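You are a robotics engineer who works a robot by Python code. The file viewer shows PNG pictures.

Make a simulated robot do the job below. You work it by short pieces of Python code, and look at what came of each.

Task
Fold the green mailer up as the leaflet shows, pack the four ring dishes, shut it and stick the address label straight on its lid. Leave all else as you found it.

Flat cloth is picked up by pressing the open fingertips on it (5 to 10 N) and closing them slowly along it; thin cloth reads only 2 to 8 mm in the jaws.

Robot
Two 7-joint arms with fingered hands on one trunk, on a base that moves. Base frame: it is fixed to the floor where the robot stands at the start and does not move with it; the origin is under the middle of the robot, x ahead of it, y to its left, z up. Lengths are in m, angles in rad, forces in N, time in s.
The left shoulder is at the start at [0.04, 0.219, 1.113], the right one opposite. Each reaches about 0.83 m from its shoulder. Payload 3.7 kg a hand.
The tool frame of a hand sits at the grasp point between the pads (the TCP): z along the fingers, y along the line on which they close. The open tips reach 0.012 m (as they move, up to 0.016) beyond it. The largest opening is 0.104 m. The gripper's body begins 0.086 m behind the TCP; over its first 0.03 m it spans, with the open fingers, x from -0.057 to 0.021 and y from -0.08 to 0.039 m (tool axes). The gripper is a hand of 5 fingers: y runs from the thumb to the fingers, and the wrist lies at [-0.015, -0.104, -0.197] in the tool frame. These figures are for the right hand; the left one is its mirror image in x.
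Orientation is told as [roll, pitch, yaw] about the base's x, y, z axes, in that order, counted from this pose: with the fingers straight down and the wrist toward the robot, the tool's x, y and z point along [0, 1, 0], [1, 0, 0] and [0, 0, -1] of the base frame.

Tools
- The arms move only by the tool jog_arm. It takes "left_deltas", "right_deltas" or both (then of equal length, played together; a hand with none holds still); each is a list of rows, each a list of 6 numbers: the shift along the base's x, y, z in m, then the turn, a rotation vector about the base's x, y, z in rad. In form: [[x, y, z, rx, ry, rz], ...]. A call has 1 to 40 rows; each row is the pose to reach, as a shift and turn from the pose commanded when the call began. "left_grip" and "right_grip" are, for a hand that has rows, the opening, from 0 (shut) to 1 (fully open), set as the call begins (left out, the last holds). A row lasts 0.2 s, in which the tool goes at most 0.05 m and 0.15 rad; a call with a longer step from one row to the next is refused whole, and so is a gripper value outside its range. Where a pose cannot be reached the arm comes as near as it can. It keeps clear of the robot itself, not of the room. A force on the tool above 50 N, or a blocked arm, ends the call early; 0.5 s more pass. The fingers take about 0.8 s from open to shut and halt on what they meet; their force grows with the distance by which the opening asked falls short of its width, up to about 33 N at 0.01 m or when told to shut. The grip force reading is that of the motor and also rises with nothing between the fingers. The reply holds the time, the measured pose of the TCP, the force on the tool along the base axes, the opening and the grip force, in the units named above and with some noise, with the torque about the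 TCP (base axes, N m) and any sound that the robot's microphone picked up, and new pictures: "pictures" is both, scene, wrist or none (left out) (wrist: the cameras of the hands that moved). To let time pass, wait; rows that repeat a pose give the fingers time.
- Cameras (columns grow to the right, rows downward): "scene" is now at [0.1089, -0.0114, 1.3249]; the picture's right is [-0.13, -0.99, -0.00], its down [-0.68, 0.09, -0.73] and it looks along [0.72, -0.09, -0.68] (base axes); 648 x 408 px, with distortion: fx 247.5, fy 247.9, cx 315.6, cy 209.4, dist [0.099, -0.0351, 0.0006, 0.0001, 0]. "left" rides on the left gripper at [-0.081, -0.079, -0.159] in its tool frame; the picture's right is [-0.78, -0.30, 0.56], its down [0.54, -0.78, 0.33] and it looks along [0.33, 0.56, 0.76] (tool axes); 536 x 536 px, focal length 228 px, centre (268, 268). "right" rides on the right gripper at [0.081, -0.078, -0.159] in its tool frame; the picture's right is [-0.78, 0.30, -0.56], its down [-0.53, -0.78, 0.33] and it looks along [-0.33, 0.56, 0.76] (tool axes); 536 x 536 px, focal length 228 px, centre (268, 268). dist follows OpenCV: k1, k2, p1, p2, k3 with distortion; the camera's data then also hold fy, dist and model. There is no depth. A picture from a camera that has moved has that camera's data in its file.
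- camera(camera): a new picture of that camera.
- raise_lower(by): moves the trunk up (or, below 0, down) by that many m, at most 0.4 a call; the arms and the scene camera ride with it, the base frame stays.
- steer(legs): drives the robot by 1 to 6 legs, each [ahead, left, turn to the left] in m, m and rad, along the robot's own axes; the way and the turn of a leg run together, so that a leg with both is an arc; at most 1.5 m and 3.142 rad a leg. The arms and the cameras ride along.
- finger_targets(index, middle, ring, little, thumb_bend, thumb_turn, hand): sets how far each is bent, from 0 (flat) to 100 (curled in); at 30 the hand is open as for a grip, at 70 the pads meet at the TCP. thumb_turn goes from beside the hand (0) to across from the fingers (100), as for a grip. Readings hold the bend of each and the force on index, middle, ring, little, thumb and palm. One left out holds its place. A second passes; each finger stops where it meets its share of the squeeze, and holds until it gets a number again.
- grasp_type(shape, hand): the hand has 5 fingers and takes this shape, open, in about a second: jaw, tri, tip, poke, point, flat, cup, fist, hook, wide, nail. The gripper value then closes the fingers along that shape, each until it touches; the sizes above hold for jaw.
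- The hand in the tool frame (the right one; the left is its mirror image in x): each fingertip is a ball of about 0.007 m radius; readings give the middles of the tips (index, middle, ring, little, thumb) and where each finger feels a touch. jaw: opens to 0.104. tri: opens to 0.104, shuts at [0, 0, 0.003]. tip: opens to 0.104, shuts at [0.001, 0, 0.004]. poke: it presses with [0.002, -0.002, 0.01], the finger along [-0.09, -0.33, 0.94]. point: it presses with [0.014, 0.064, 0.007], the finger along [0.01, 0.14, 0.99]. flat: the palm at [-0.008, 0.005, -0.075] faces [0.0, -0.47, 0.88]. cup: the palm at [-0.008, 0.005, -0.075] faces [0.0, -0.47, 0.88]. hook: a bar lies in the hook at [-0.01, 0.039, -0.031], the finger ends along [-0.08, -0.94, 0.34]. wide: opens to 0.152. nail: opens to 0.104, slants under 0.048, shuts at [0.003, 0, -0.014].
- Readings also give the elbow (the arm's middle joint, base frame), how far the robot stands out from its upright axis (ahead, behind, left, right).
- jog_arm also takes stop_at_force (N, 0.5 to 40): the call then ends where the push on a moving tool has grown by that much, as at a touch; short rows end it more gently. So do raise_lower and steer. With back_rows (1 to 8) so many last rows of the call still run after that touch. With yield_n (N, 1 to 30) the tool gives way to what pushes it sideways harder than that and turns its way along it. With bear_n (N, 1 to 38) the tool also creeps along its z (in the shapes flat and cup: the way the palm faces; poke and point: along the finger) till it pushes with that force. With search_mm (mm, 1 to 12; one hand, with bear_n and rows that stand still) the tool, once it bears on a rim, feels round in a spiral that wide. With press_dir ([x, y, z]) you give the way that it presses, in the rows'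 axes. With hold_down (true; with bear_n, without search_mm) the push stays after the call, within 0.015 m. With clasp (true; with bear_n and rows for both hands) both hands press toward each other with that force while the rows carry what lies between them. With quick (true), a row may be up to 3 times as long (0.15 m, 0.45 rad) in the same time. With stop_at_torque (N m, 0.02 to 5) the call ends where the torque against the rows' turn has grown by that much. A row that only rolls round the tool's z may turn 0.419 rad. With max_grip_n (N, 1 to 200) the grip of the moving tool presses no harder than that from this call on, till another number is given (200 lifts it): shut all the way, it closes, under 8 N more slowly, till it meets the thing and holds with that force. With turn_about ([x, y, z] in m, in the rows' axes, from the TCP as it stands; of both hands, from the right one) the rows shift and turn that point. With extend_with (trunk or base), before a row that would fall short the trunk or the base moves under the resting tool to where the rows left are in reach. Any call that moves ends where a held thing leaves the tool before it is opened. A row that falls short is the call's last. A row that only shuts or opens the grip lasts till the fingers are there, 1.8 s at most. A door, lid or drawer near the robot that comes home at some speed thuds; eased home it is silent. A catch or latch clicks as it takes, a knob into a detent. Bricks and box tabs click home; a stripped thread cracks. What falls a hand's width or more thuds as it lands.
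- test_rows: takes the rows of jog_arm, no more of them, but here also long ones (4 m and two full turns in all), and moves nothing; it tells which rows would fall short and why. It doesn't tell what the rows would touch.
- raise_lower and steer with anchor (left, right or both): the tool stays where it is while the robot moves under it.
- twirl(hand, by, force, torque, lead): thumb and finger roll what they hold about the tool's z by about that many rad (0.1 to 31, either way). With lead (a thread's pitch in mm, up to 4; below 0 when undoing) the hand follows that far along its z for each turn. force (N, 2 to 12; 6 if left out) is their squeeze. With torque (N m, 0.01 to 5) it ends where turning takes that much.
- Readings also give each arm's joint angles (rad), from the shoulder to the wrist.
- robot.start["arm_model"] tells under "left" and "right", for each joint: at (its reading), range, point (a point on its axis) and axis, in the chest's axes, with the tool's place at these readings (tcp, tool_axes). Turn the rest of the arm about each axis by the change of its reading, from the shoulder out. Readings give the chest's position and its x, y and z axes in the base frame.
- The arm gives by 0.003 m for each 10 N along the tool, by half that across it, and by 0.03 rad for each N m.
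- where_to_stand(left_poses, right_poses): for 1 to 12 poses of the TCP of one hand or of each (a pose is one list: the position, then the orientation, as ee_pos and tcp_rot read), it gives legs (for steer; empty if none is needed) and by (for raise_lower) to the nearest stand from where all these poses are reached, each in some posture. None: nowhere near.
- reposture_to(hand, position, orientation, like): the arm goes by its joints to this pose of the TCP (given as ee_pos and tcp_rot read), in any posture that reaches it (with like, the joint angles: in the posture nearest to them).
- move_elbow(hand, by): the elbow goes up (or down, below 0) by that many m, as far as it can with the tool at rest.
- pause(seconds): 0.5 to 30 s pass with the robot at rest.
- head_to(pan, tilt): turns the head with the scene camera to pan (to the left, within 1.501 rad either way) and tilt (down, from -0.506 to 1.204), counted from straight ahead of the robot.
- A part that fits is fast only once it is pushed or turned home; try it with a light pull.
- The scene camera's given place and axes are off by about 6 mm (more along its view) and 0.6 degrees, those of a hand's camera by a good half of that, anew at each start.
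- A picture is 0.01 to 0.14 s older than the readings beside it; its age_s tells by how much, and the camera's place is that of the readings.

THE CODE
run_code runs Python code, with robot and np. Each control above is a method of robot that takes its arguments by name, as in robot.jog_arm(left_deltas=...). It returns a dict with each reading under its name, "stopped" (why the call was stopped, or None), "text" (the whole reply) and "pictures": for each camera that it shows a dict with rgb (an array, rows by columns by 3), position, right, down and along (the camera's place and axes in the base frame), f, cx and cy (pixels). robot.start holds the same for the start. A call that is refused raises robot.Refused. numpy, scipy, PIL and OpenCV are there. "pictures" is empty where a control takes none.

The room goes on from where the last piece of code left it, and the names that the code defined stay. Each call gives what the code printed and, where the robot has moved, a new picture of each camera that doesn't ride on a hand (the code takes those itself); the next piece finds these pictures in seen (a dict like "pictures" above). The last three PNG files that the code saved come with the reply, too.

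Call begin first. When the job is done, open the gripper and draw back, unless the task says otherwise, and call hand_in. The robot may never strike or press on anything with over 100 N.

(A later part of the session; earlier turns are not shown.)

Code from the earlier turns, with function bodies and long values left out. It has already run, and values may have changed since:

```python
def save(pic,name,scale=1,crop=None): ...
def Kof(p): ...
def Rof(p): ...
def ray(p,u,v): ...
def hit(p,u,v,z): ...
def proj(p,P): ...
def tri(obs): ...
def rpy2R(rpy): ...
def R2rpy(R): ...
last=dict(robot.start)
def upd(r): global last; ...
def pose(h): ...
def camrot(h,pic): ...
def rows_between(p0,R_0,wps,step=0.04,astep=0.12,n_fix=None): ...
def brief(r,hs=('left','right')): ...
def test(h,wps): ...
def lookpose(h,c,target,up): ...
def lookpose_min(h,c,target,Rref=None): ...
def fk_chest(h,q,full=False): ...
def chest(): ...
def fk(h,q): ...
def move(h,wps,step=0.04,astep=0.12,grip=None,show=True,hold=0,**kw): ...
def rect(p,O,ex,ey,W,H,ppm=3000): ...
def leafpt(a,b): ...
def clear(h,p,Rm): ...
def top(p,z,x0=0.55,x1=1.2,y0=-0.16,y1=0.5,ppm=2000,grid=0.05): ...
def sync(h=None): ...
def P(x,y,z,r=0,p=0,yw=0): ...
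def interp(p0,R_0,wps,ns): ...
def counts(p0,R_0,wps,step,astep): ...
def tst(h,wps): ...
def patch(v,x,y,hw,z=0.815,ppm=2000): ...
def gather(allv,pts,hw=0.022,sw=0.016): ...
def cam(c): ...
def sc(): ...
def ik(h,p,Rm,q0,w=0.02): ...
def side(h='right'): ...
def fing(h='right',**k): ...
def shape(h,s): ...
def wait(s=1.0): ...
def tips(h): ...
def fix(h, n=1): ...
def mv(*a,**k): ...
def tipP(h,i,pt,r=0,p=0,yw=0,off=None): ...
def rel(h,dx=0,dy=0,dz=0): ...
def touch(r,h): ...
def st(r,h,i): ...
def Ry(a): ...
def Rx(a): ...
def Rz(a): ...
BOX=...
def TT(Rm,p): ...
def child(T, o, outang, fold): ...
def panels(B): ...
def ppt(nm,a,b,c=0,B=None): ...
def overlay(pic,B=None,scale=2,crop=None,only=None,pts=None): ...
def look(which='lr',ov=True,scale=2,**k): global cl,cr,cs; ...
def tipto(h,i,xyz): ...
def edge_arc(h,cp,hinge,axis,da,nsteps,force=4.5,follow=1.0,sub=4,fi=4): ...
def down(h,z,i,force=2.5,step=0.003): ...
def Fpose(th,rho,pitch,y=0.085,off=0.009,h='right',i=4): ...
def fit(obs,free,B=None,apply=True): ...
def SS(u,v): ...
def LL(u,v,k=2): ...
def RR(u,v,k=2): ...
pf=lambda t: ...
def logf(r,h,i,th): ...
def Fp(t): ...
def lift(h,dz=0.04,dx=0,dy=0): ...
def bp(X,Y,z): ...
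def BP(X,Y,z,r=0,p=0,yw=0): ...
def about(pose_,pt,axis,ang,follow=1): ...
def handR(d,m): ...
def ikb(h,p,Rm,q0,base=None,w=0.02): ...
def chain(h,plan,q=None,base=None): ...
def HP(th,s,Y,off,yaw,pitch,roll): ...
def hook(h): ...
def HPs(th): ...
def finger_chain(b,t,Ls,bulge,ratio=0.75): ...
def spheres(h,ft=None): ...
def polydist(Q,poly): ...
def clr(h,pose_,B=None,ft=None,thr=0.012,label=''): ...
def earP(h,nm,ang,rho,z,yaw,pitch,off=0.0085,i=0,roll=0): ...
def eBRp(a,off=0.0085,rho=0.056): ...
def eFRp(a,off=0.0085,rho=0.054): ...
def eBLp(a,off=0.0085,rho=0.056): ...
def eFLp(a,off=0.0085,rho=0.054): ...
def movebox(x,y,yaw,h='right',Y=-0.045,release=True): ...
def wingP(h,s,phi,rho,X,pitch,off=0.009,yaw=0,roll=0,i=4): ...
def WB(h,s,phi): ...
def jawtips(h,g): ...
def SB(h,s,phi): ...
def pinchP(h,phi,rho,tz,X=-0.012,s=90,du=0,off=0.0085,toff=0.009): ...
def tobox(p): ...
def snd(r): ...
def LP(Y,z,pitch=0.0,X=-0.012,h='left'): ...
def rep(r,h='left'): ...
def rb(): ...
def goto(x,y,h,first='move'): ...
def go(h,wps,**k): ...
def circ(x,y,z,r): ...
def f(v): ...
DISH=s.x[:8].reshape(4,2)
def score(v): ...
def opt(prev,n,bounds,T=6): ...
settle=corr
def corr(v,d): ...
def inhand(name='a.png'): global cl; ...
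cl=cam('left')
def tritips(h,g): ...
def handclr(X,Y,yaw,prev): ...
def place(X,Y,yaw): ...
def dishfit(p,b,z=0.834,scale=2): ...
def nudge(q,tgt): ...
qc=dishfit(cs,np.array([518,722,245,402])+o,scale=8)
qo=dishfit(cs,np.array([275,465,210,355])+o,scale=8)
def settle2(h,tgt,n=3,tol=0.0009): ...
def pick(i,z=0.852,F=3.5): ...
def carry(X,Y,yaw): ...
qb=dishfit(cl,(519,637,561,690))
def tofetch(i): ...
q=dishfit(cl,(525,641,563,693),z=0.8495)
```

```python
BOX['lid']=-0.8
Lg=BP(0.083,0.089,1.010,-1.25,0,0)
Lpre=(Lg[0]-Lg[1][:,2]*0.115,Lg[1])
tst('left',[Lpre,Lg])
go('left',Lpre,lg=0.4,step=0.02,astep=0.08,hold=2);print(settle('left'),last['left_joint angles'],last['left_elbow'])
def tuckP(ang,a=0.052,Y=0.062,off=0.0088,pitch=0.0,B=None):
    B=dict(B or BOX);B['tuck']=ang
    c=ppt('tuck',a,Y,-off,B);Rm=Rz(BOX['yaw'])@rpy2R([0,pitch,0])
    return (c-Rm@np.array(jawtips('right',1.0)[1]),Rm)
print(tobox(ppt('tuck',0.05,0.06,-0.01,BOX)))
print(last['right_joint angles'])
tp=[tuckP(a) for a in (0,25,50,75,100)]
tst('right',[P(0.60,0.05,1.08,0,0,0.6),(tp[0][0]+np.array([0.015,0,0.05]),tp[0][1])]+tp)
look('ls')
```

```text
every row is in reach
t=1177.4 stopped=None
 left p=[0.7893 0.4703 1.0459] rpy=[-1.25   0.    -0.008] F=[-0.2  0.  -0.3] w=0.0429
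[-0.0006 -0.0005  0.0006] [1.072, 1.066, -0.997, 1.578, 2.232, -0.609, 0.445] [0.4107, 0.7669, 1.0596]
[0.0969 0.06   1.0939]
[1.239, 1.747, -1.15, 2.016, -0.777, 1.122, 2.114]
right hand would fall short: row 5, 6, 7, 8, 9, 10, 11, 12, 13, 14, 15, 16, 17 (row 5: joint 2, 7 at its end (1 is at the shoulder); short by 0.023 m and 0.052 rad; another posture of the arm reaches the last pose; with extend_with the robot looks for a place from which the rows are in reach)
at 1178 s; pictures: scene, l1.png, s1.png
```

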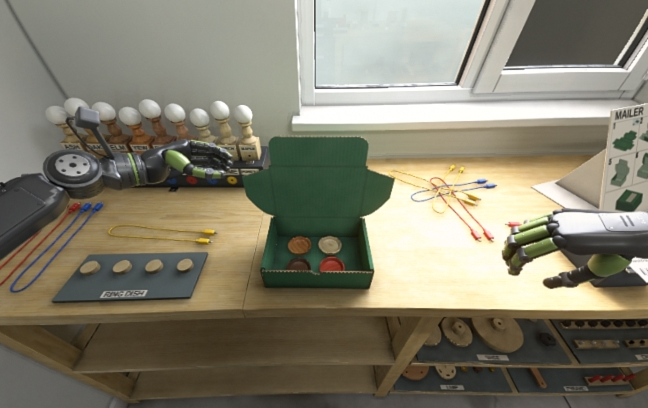

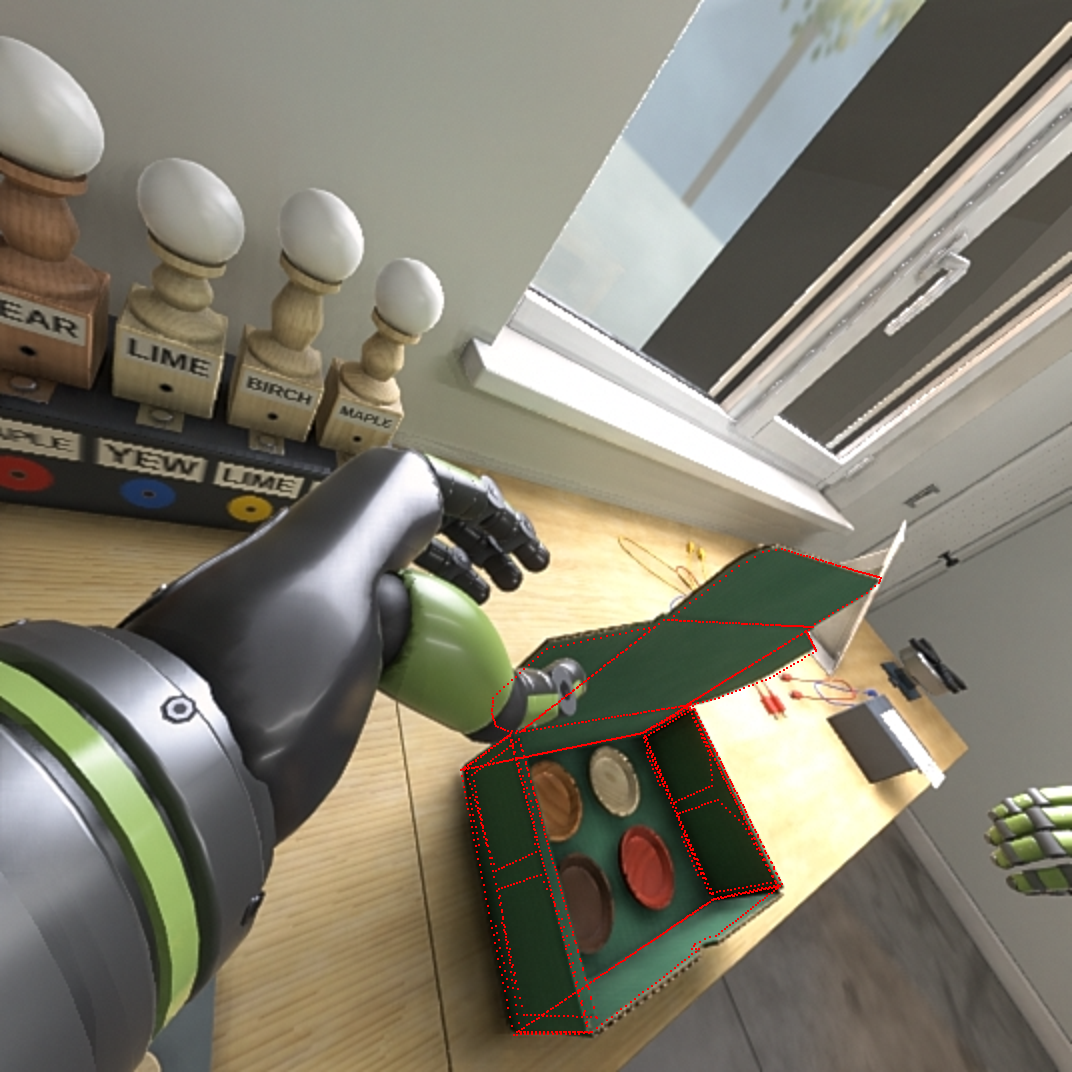

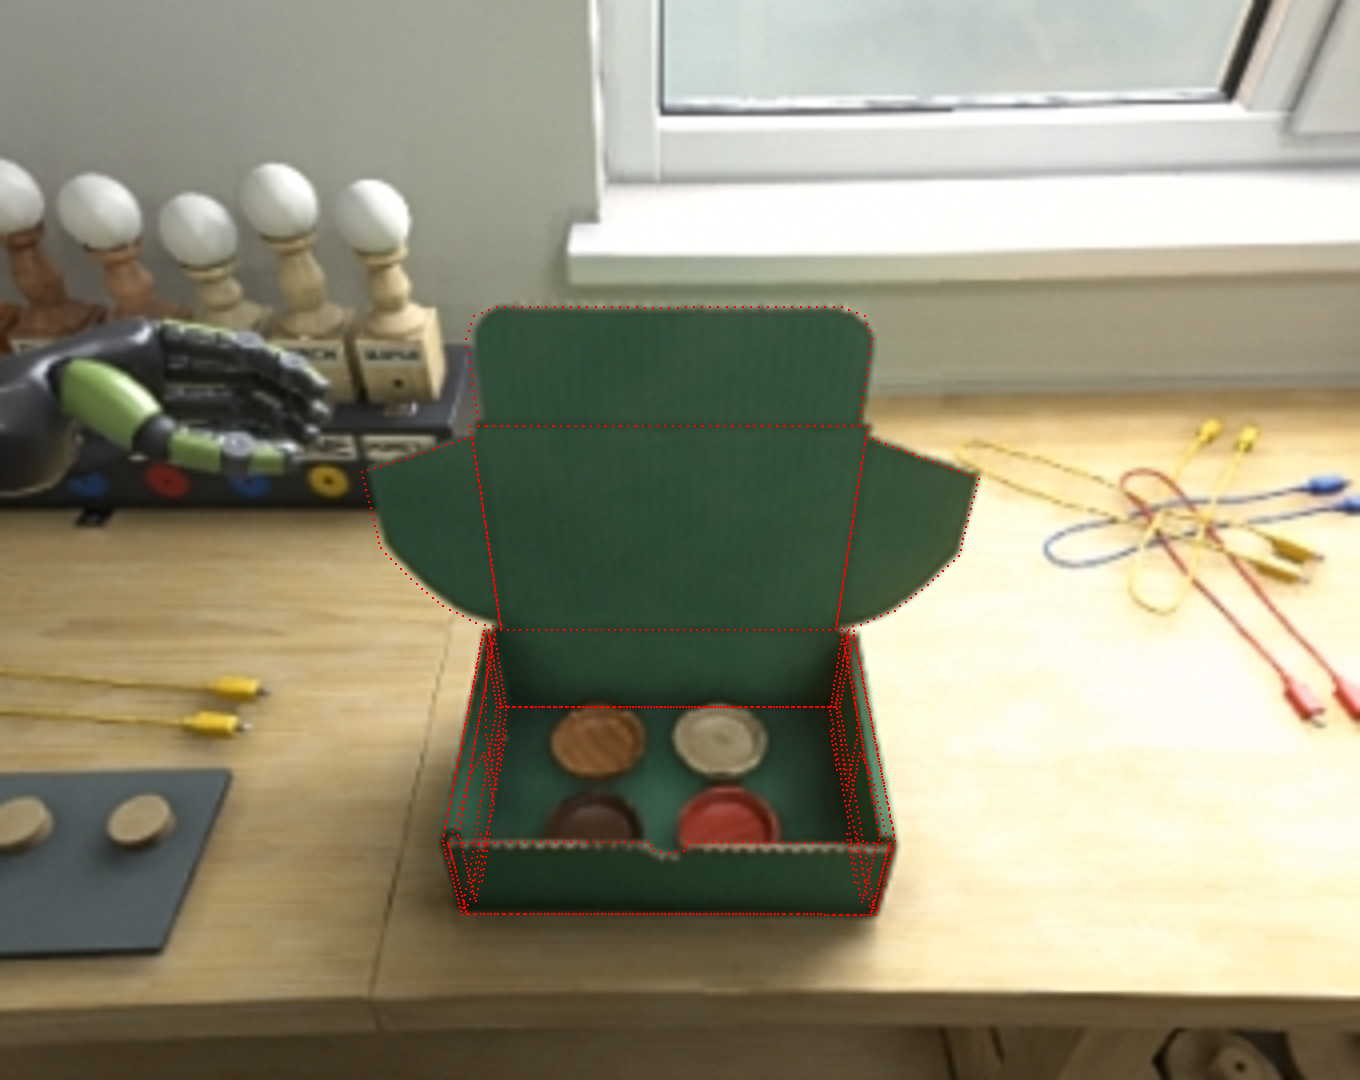

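```python
r=upd(robot.reposture_to(hand='right',position=[0.62,-0.08,1.05],orientation=[0,0,0.3],like=[1.4,0.8,-0.99,2.03,1.2,-1.7,0.9]));sync();print(r['stopped'],last['right_joint angles'],last['right_elbow'],pose('right')[0])
wayR=[P(0.68,0.10,1.14,0,0,0.1),(tp[0][0]+np.array([0.015,0,0.05]),tp[0][1])]
tst('right',wayR+tp)
```

```text
None [0.925, 1.508, -0.471, 2.084, 1.592, -1.365, 0.278] [0.2937, -0.2551, 1.1258] [ 0.6199 -0.0792  1.0495]
every row is in reach
at 1182 s; pictures: scene
```

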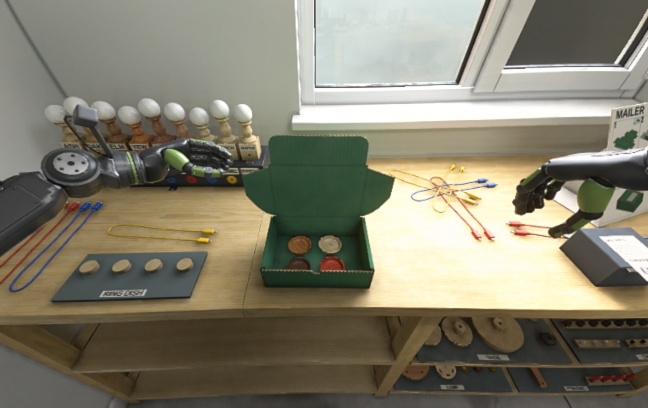

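```python
r=mv(left=Lg,step=0.008,hold=1,stop_at_force=3,show=False);print(r['stopped'],settle('left',Lg))
r=mv(left=Lg,lg=0.0,max_grip_n=25,hold=7,show=False);rep(r)
for dz in (0.0015,0.003,0.0045):
    r=mv(left=(Lg[0]-np.array([0,0,dz]),Lg[1]),hold=3,show=False);rep(r)
    if r['left_mean force'][2]>7: break
go('right',wayR,rg=1.0,step=0.025,hold=1,show=False);print(settle('right'))
look('lrs')
```

```text
None [-0.0012  0.0003 -0.0018]
   f [0.0891 0.0855 1.0012] th [0.0768 0.0849 1.0116] [13.8, 6.9, 0.9, 1.7, 23.2, 0.0] F [ 0.2 -0.  -0.1] w 0.0001
   f [0.089  0.0846 1.0005] th [0.0767 0.084  1.0109] [13.5, 7.2, 0.9, 1.5, 22.7, 0.1] F [ 0.1  0.  -0.2] w 0.0001
   f [0.0886 0.0845 1.0003] th [0.0763 0.0839 1.0107] [13.5, 7.4, 1.2, 1.4, 22.7, 0.0] F [0.7 0.1 2.8] w 0.0001
   f [0.0891 0.0844 1.0005] th [0.0768 0.0838 1.0108] [12.4, 8.0, 1.2, 1.3, 22.3, 0.1] F [0.8 1.  4.8] w 0.0001
[-0.0005  0.0003  0.0009]
at 1203 s; pictures: scene, l1.png, r1.png, s1.png
```

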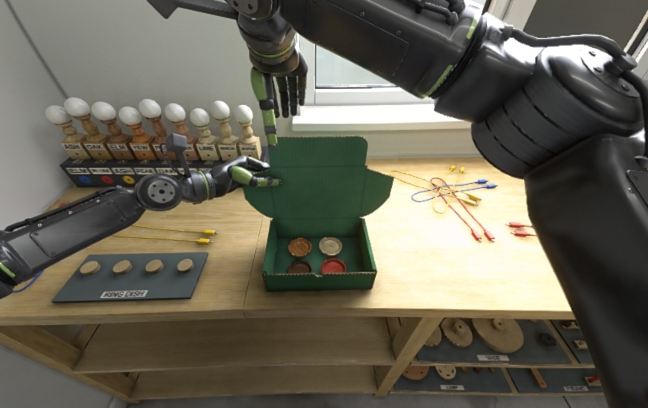

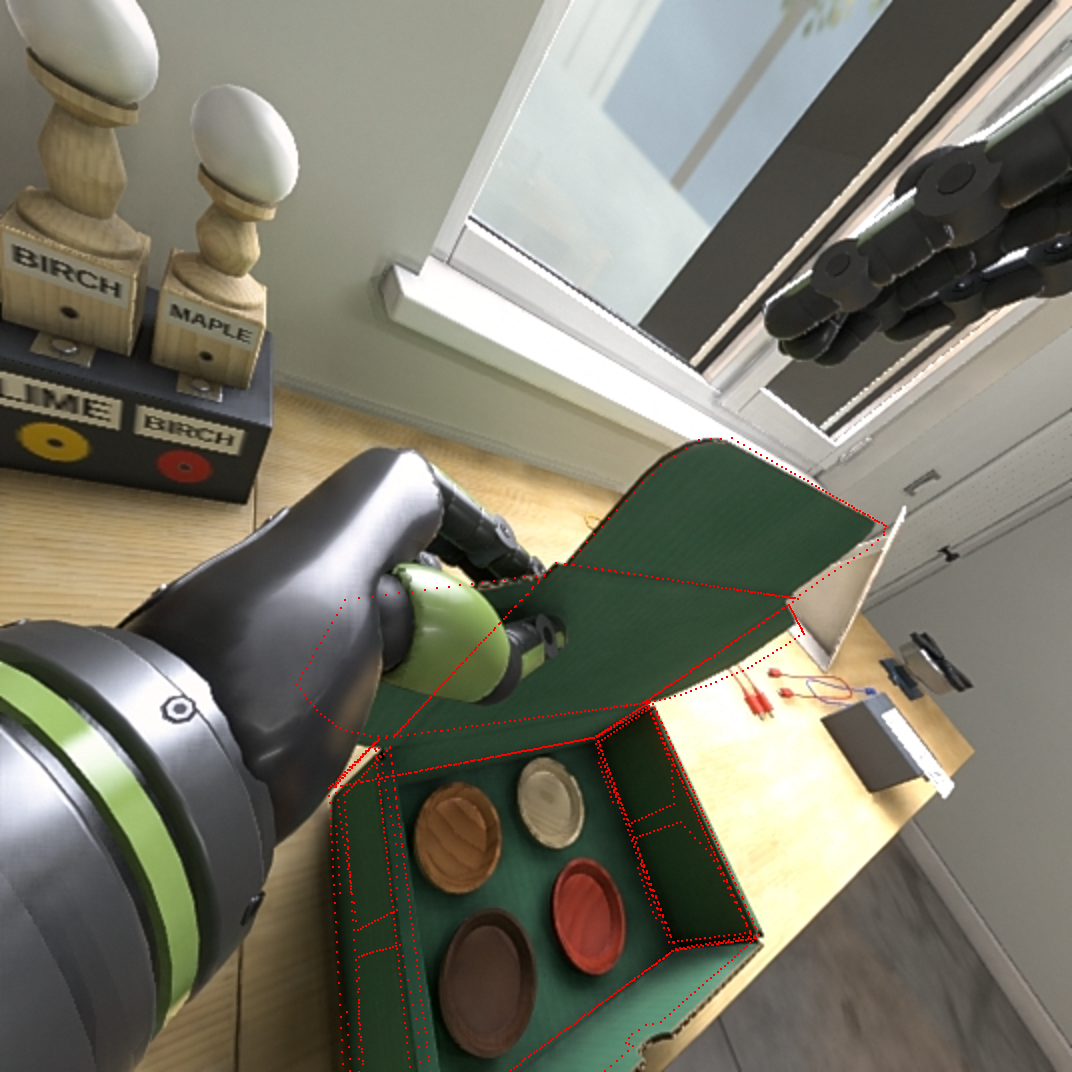

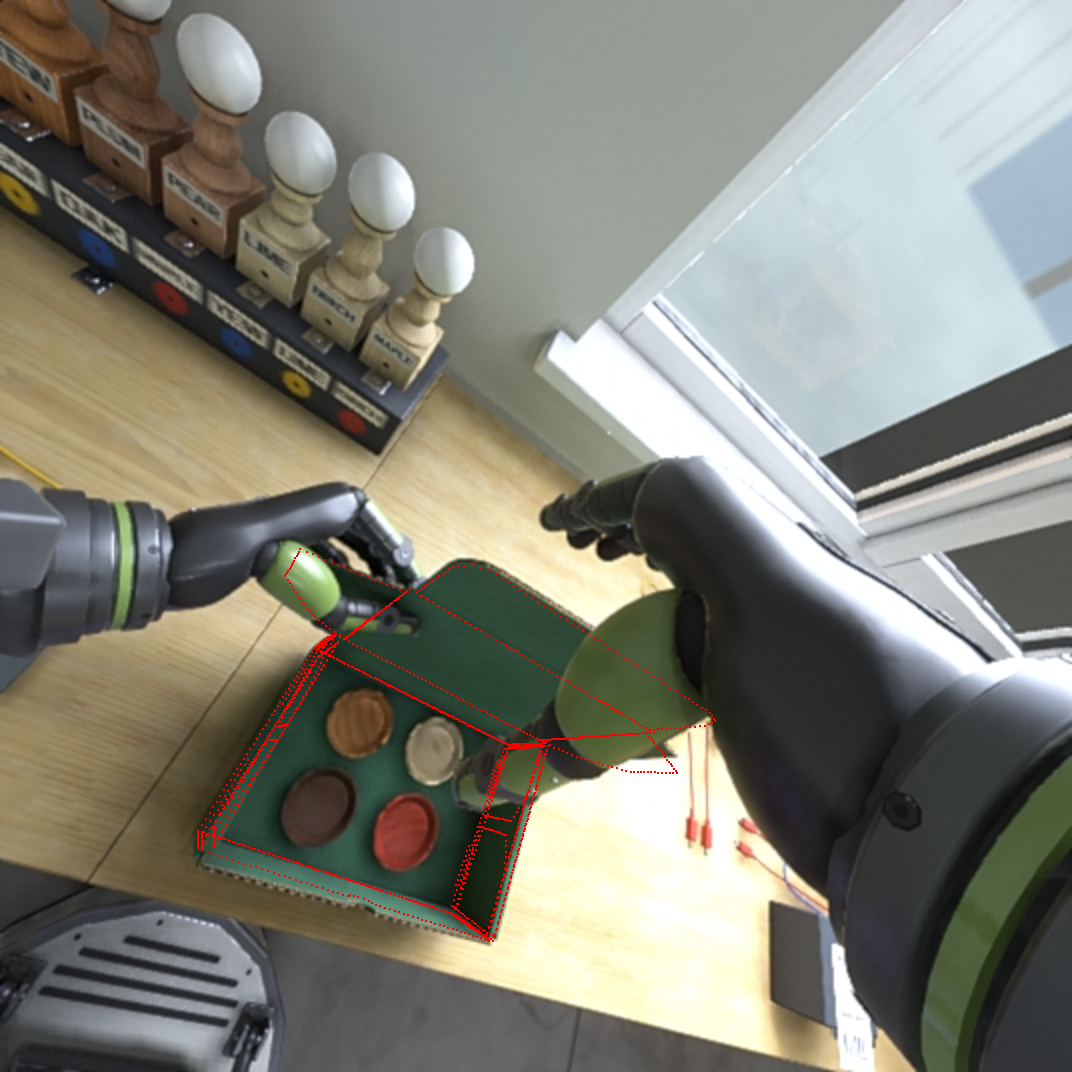

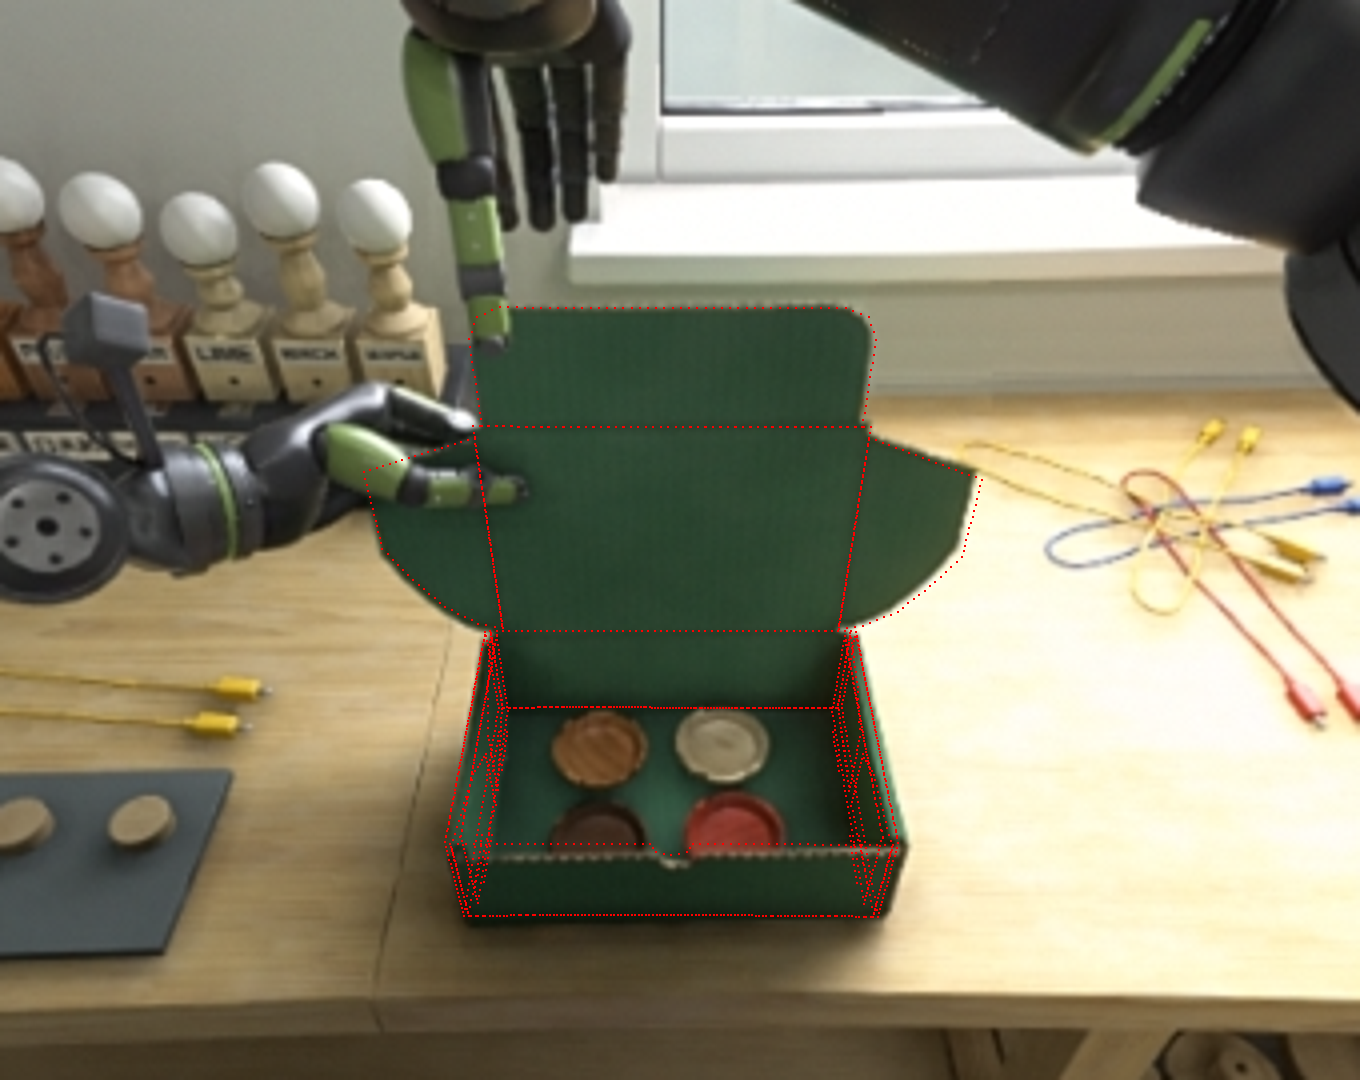

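```python
r=mv(left=(Lg[0]-np.array([0,0,0.0065]),Lg[1]),hold=3,show=False);rep(r)
r=mv(right=[(tp[0][0]+np.array([0.012,0,0.0]),tp[0][1]),tp[0]],step=0.008,hold=1,show=False);rep(r,'right')
for a in (12,25,38,50):
    r=mv(right=tuckP(a),step=0.004,hold=2,show=False);rep(r,'right');print('      L',r.get('left_mean force'))
BOX['tuck']=50
look('ls')
```

```text
f [0.0884 0.0877 0.9984] th [0.0765 0.0873 1.009 ] [12.8, 7.8, 1.3, 1.1, 22.3, 0.0] F [ 0.7 -0.3  6. ] w 0.0001
   f [0.0958 0.0612 1.098 ] th [-0.0217  0.0718  1.1009] [0.6, 0.0, 0.0, 0.1, 0.1, 0.0] F [ 0.3 -0.5  0.2] w 0.0949
   f [0.0861 0.0614 1.0992] th [-0.0314  0.0723  1.1023] [2.7, 0.0, 0.0, 0.1, 0.1, 0.1] F [ 2.5  0.3 -0.2] w 0.0944
      L [-3.83, 0.63, 5.99]
   f [0.0739 0.0612 1.0971] th [-0.0441  0.0709  1.1   ] [4.6, 0.0, 0.1, 0.0, 0.0, 0.0] F [4.7 0.7 0.5] w 0.094
      L [-6.31, 0.94, 7.76]
   f [0.0641 0.0611 1.0939] th [-0.0539  0.071   1.0967] [5.1, 0.0, 0.0, 0.0, 0.1, 0.0] F [5.2 0.  1. ] w 0.0942
      L [-7.28, 0.65, 8.44]
   f [0.0551 0.0604 1.088 ] th [-0.0629  0.0705  1.0907] [5.2, 0.1, 0.0, 0.0, 0.1, 0.0] F [ 5.  -0.3  1.4] w 0.0942
      L [-6.68, 0.79, 8.45]
at 1217 s; pictures: scene, l1.png, s1.png
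```

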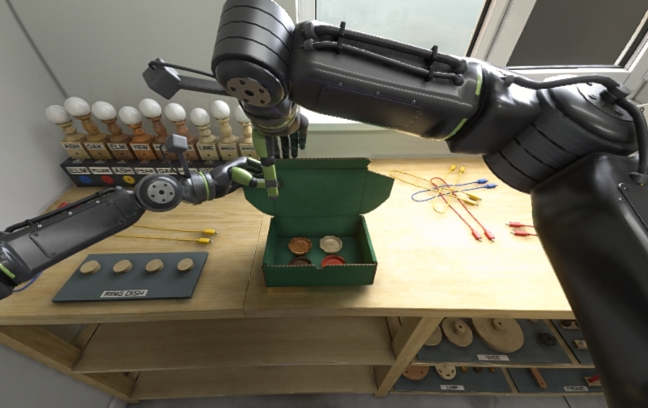

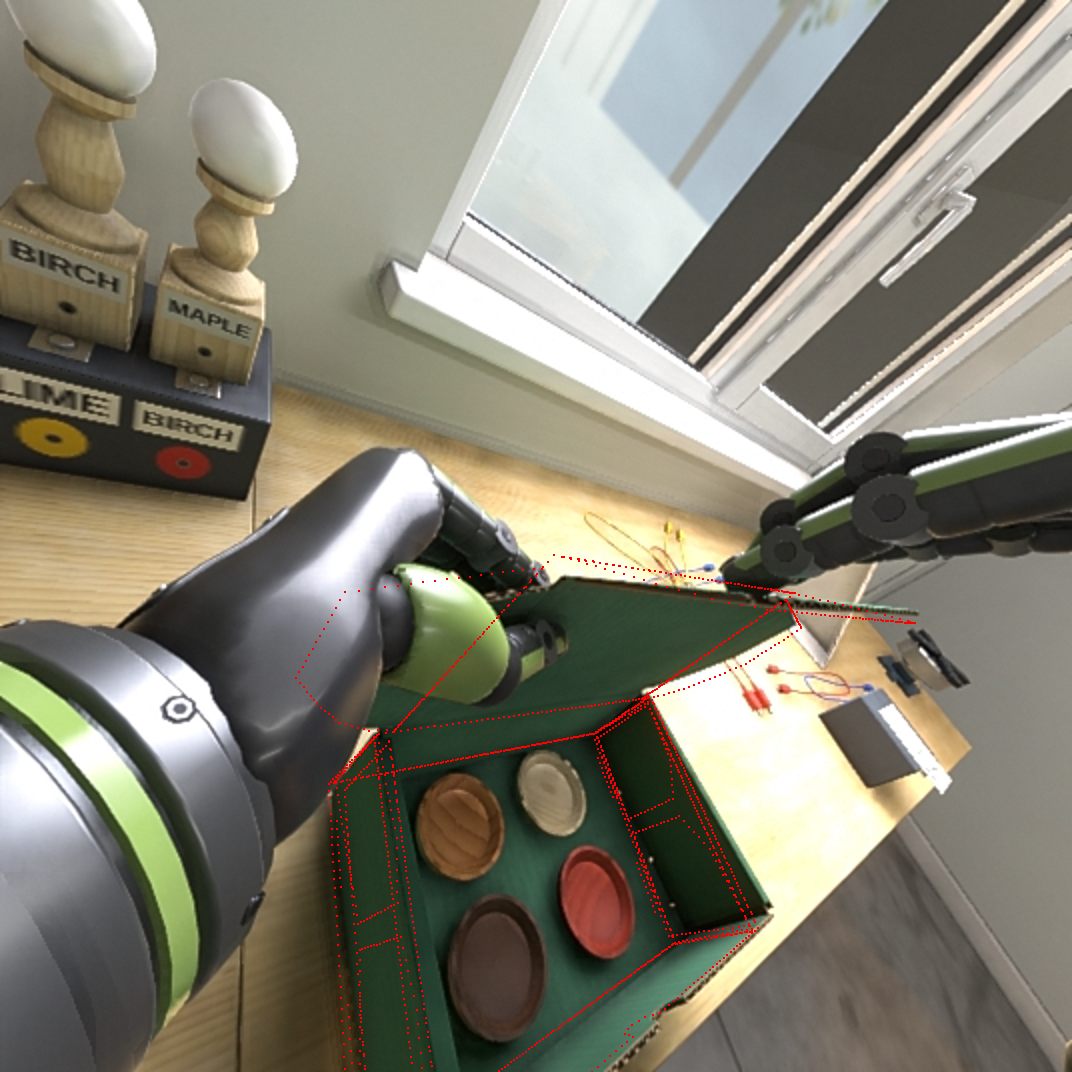

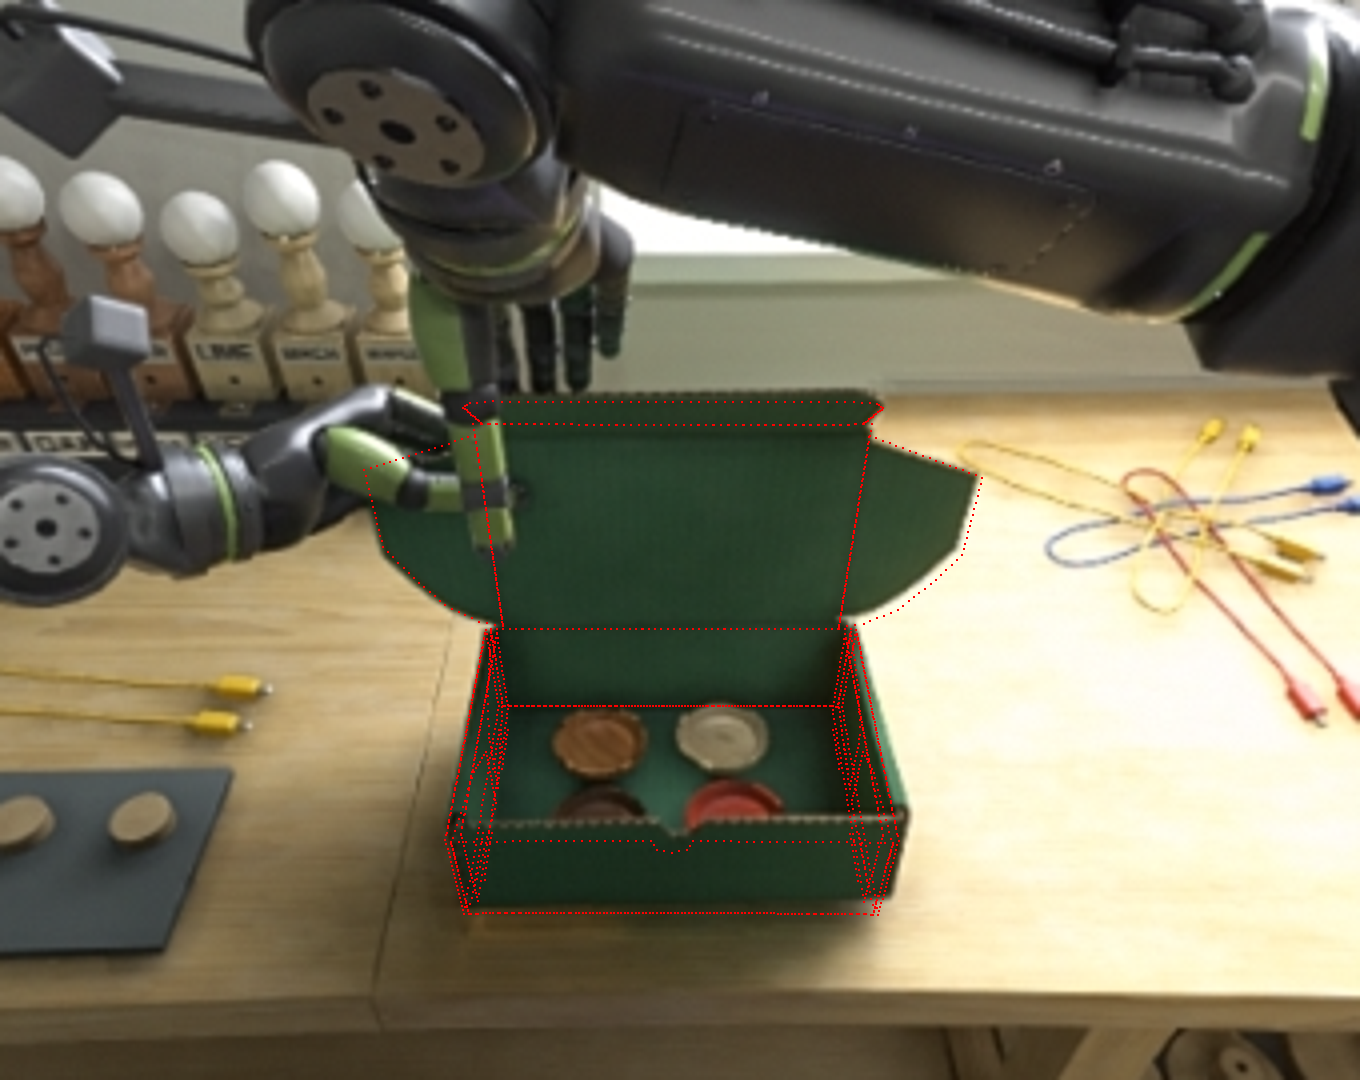

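```python
Lg2=(Lg[0]+np.array([-0.006,0,-0.0045]),Lg[1])
Bt=dict(BOX);Bt['x']-=0.008
r=mv(left=Lg2,right=tuckP(55,B=Bt),step=0.003,hold=2,show=False);rep(r,'right');print('      L',r.get('left_mean force'))
for a in (65,76):
    r=mv(right=tuckP(a,B=Bt),step=0.004,hold=2,show=False);rep(r,'right');print('      L',r.get('left_mean force'))
look('ls',ov=False)
```

```text
f [0.0423 0.0611 1.0847] th [-0.0757  0.071   1.0875] [3.9, 0.1, 0.0, 0.0, 0.1, 0.0] F [ 4.2 -0.8  1.9] w 0.0948
      L [-5.86, 1.52, 4.66]
   f [0.0365 0.062  1.0791] th [-0.0815  0.0719  1.0818] [4.0, 0.0, 0.0, 0.0, 0.0, 0.0] F [3.4 0.2 2.8] w 0.0944
      L [-4.82, 0.45, 6.02]
   f [0.0312 0.0618 1.0712] th [-0.0868  0.072   1.0735] [4.1, 0.0, 0.1, 0.0, 0.0, 0.0] F [ 3.5 -0.4  2.7] w 0.0944
      L [-5.2, 1.54, 4.19]
at 1225 s; pictures: scene, l1.png, s1.png
```

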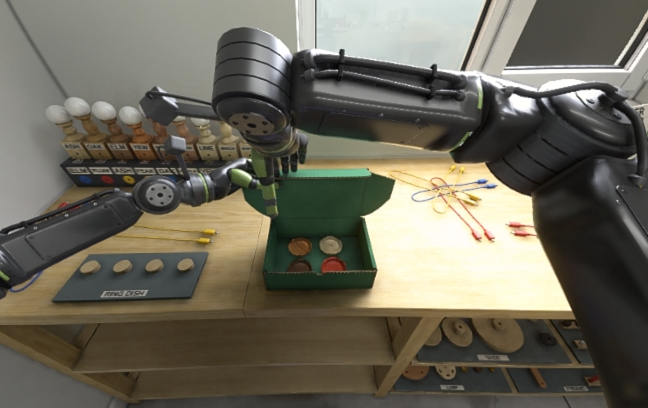

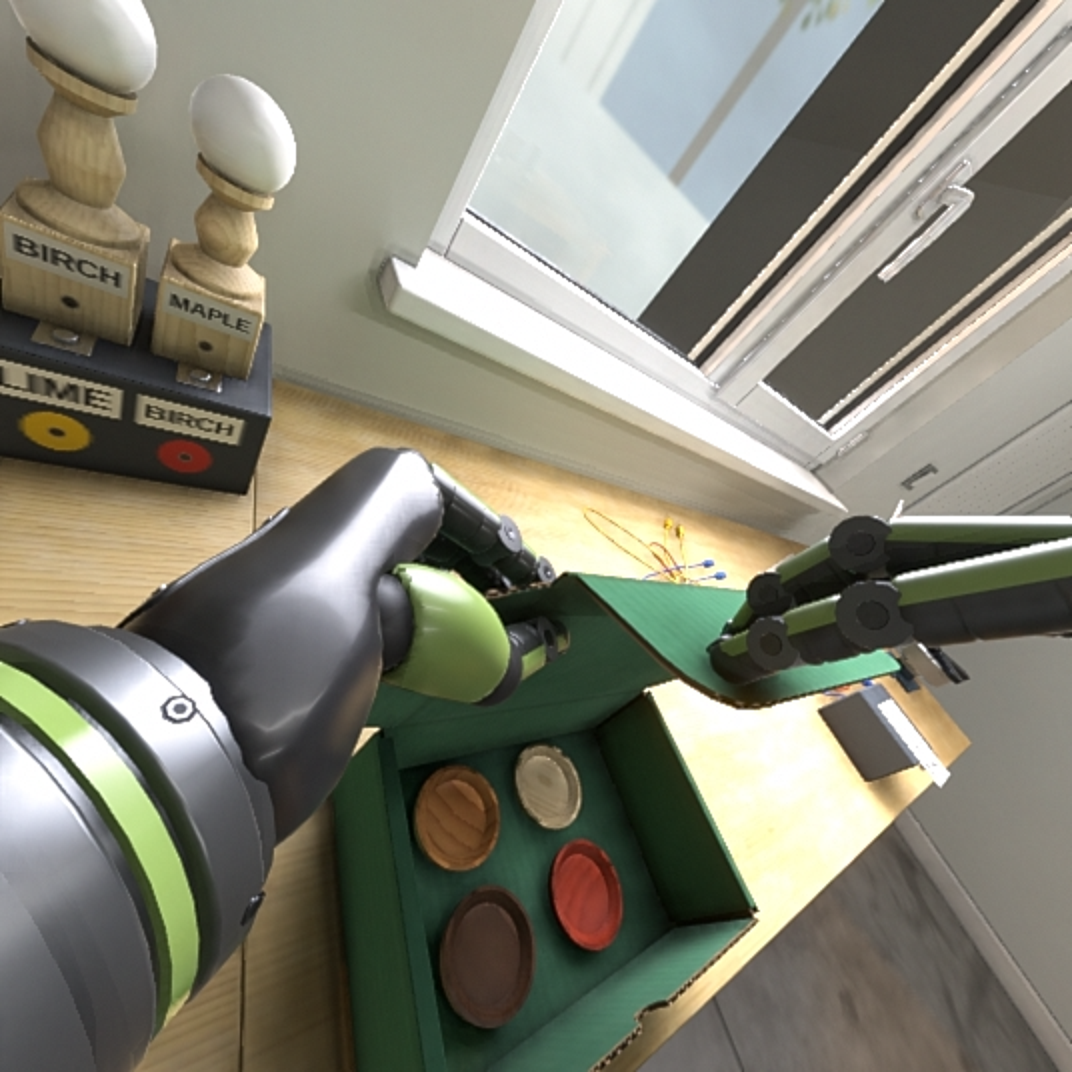

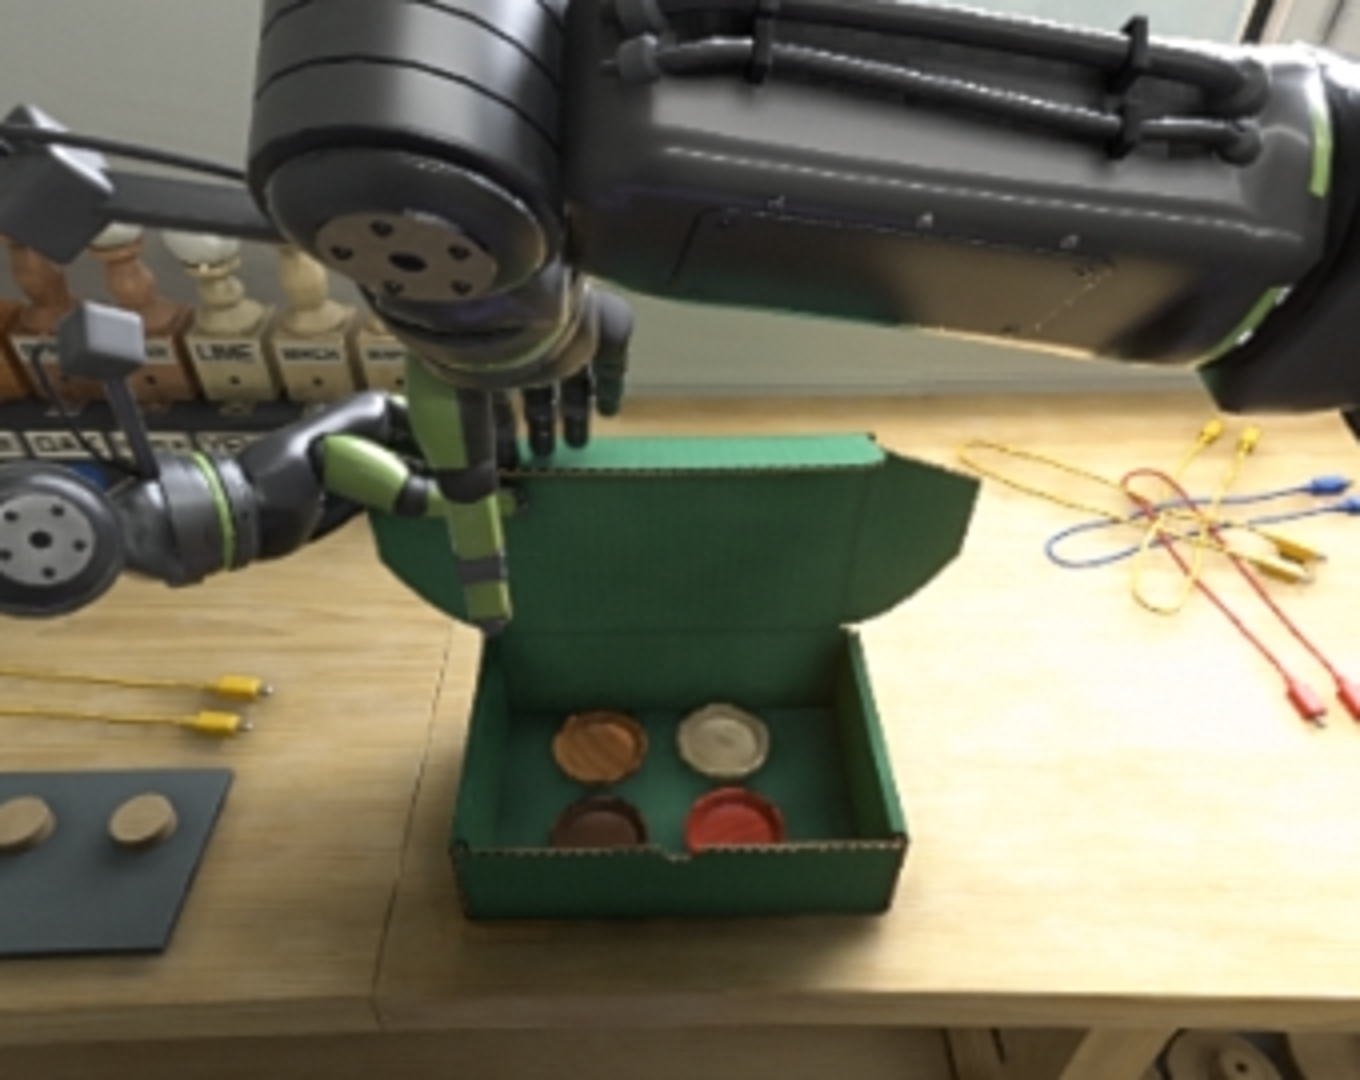

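```python
fit([SS(469,920)+('base',-0.077,0.118),SS(888,911)+('base',-0.077,-0.118),SS(872,433)+('lid',0.15,-0.1072),LL(563,573)+('lid',0.15,0.1072),LL(750,708)+('tuck',0.067,0.085),SS(850,466)+('tuck',0.067,-0.085),LL(756,911)+('sR',0.074,-0.077),LL(647,692)+('sR',0.074,0.077)],['x','y','yaw','lid','tuck'])
T,_=panels(BOX)['tuck'];print([np.round((t-T[:3,3])@T[:3,:3],4) for t in tips('right')[:2]])
Yp=tobox(tips('right')[1])[1]
for a in (80,90,99):
    r=mv(right=tuckP(a,Y=Yp),step=0.004,hold=2,show=False);rep(r,'right');print('      L',r.get('left_mean force'))
BOX['tuck']=99
look('ls')
```

```text
{'x': np.float64(0.7022), 'y': np.float64(0.2718), 'yaw': np.float64(0.0213), 'lid': np.float64(2.3573), 'tuck': np.float64(68.2617)} res [-0.4  0.8 -1.4  0.6 -0.5 -0.  -0.5 -1.5  0.8  0.6  0.9  0.1  0.4 -0.3  1.2 -1.2]
[array([ 0.0548,  0.0776, -0.0073]), array([ 0.0486,  0.0611, -0.0101])]
   f [0.0275 0.0608 1.0643] th [-0.0906  0.0706  1.0666] [2.7, 0.0, 0.0, 0.1, 0.0, 0.0] F [2.7 0.1 2.6] w 0.0939
      L [-3.42, 0.19, 5.43]
   f [0.0269 0.0609 1.0547] th [-0.0918  0.0711  1.0564] [0.8, 2.4, 0.0, 0.1, 0.0, 0.0] F [ 1.2 -0.4  3.1] w 0.0948
      L [-1.38, -0.38, 5.0]
   f [0.0243 0.061  1.0478] th [-0.0944  0.0712  1.0495] [0.1, 3.3, 0.0, 0.0, 0.0, 0.0] F [ 0.9 -0.2  3.8] w 0.097
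      L [-0.67, 0.03, 4.08]
at 1233 s; pictures: scene, l1.png, s1.png
```

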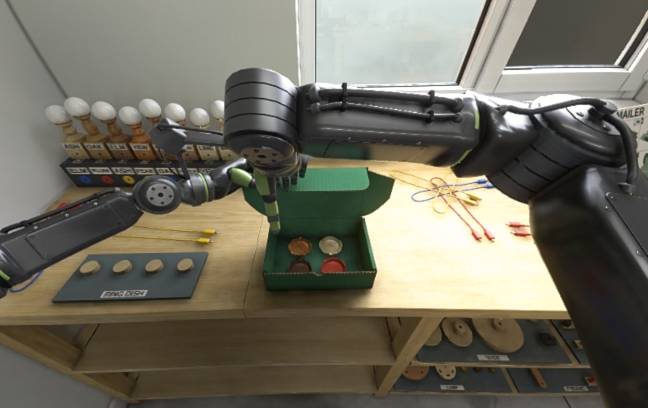

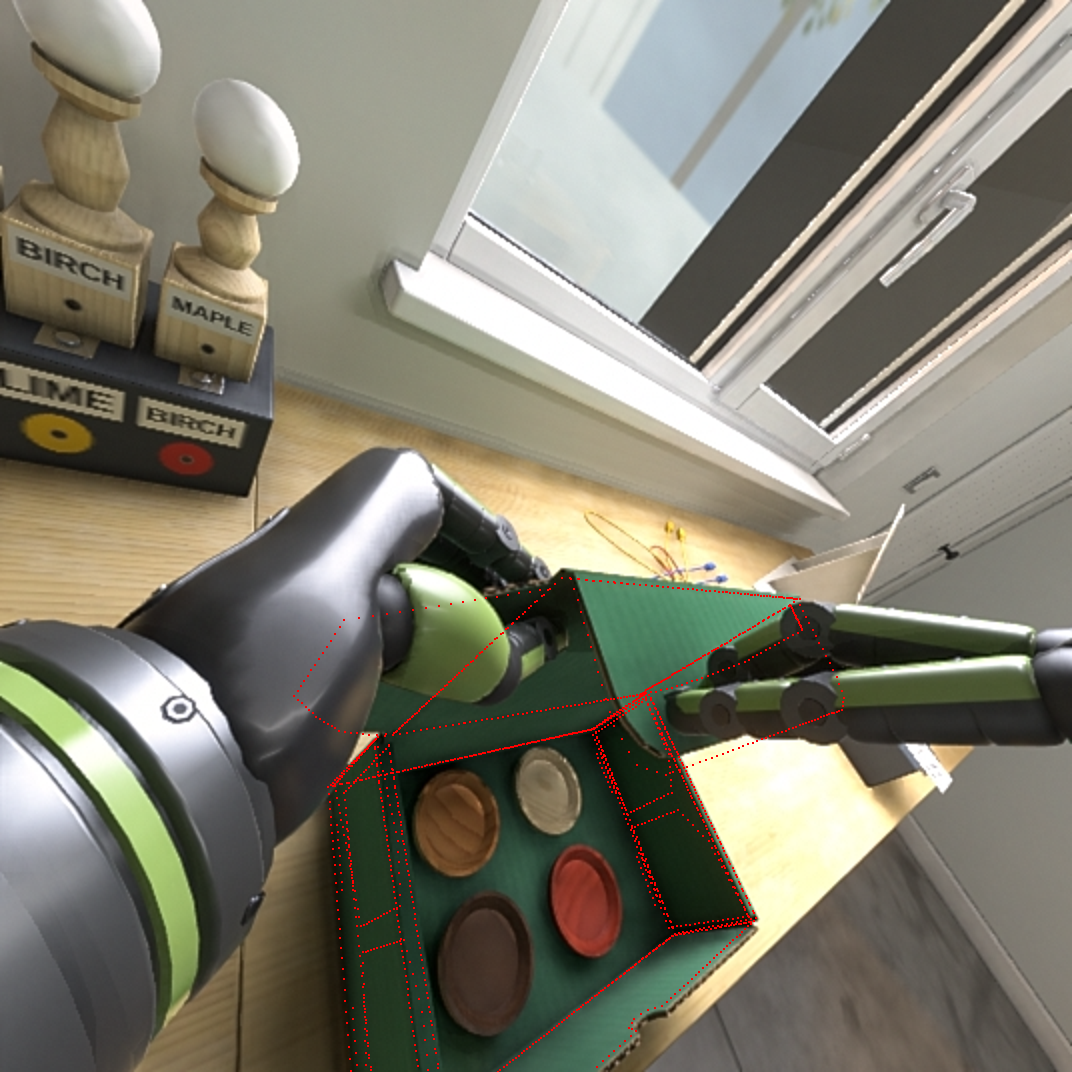

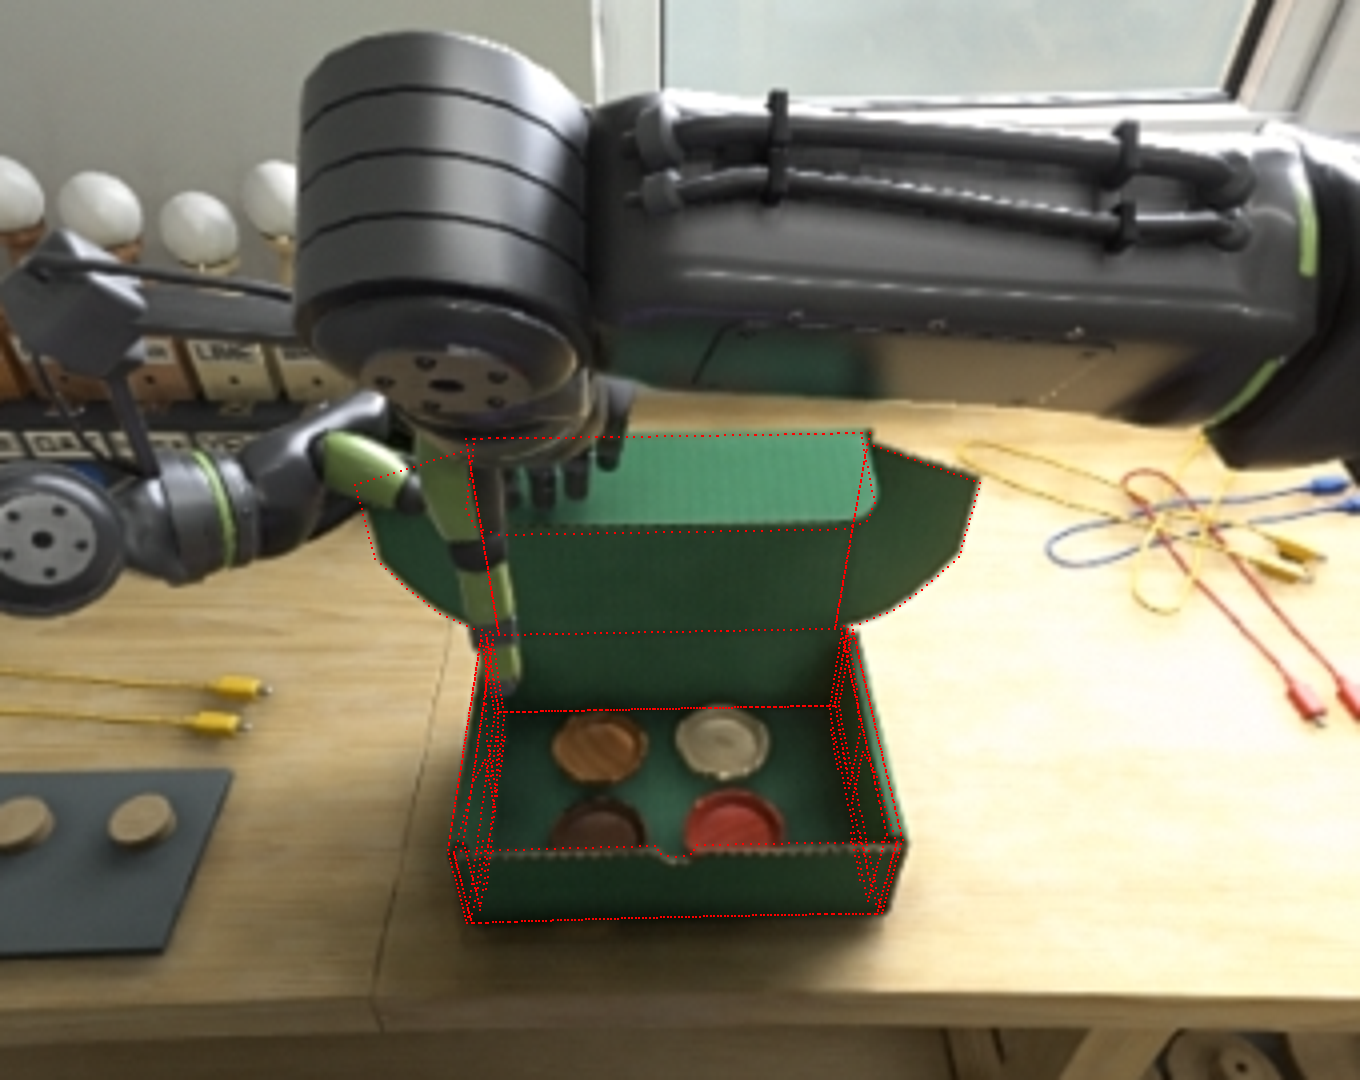

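```python
r=mv(right=[tuckP(a,Y=Yp) for a in (85,70,55,40)],step=0.008,hold=1,show=False);rep(r,'right')
r=mv(right=rel('right',0,0,0.04),step=0.015,show=False)
go('right',[P(0.64,0.10,1.12),P(0.62,0.0,1.05)],step=0.03,show=False)
BOX['tuck']=68;BOX['lid']=1.5
look('ls')
```

```text
f [0.0501 0.0601 1.0909] th [-0.0676  0.0713  1.0932] [0.1, 0.0, 0.0, 0.0, 0.0, 0.0] F [-0.1  0.3  1.2] w 0.0971
at 1245 s; pictures: scene, l1.png, s1.png
```

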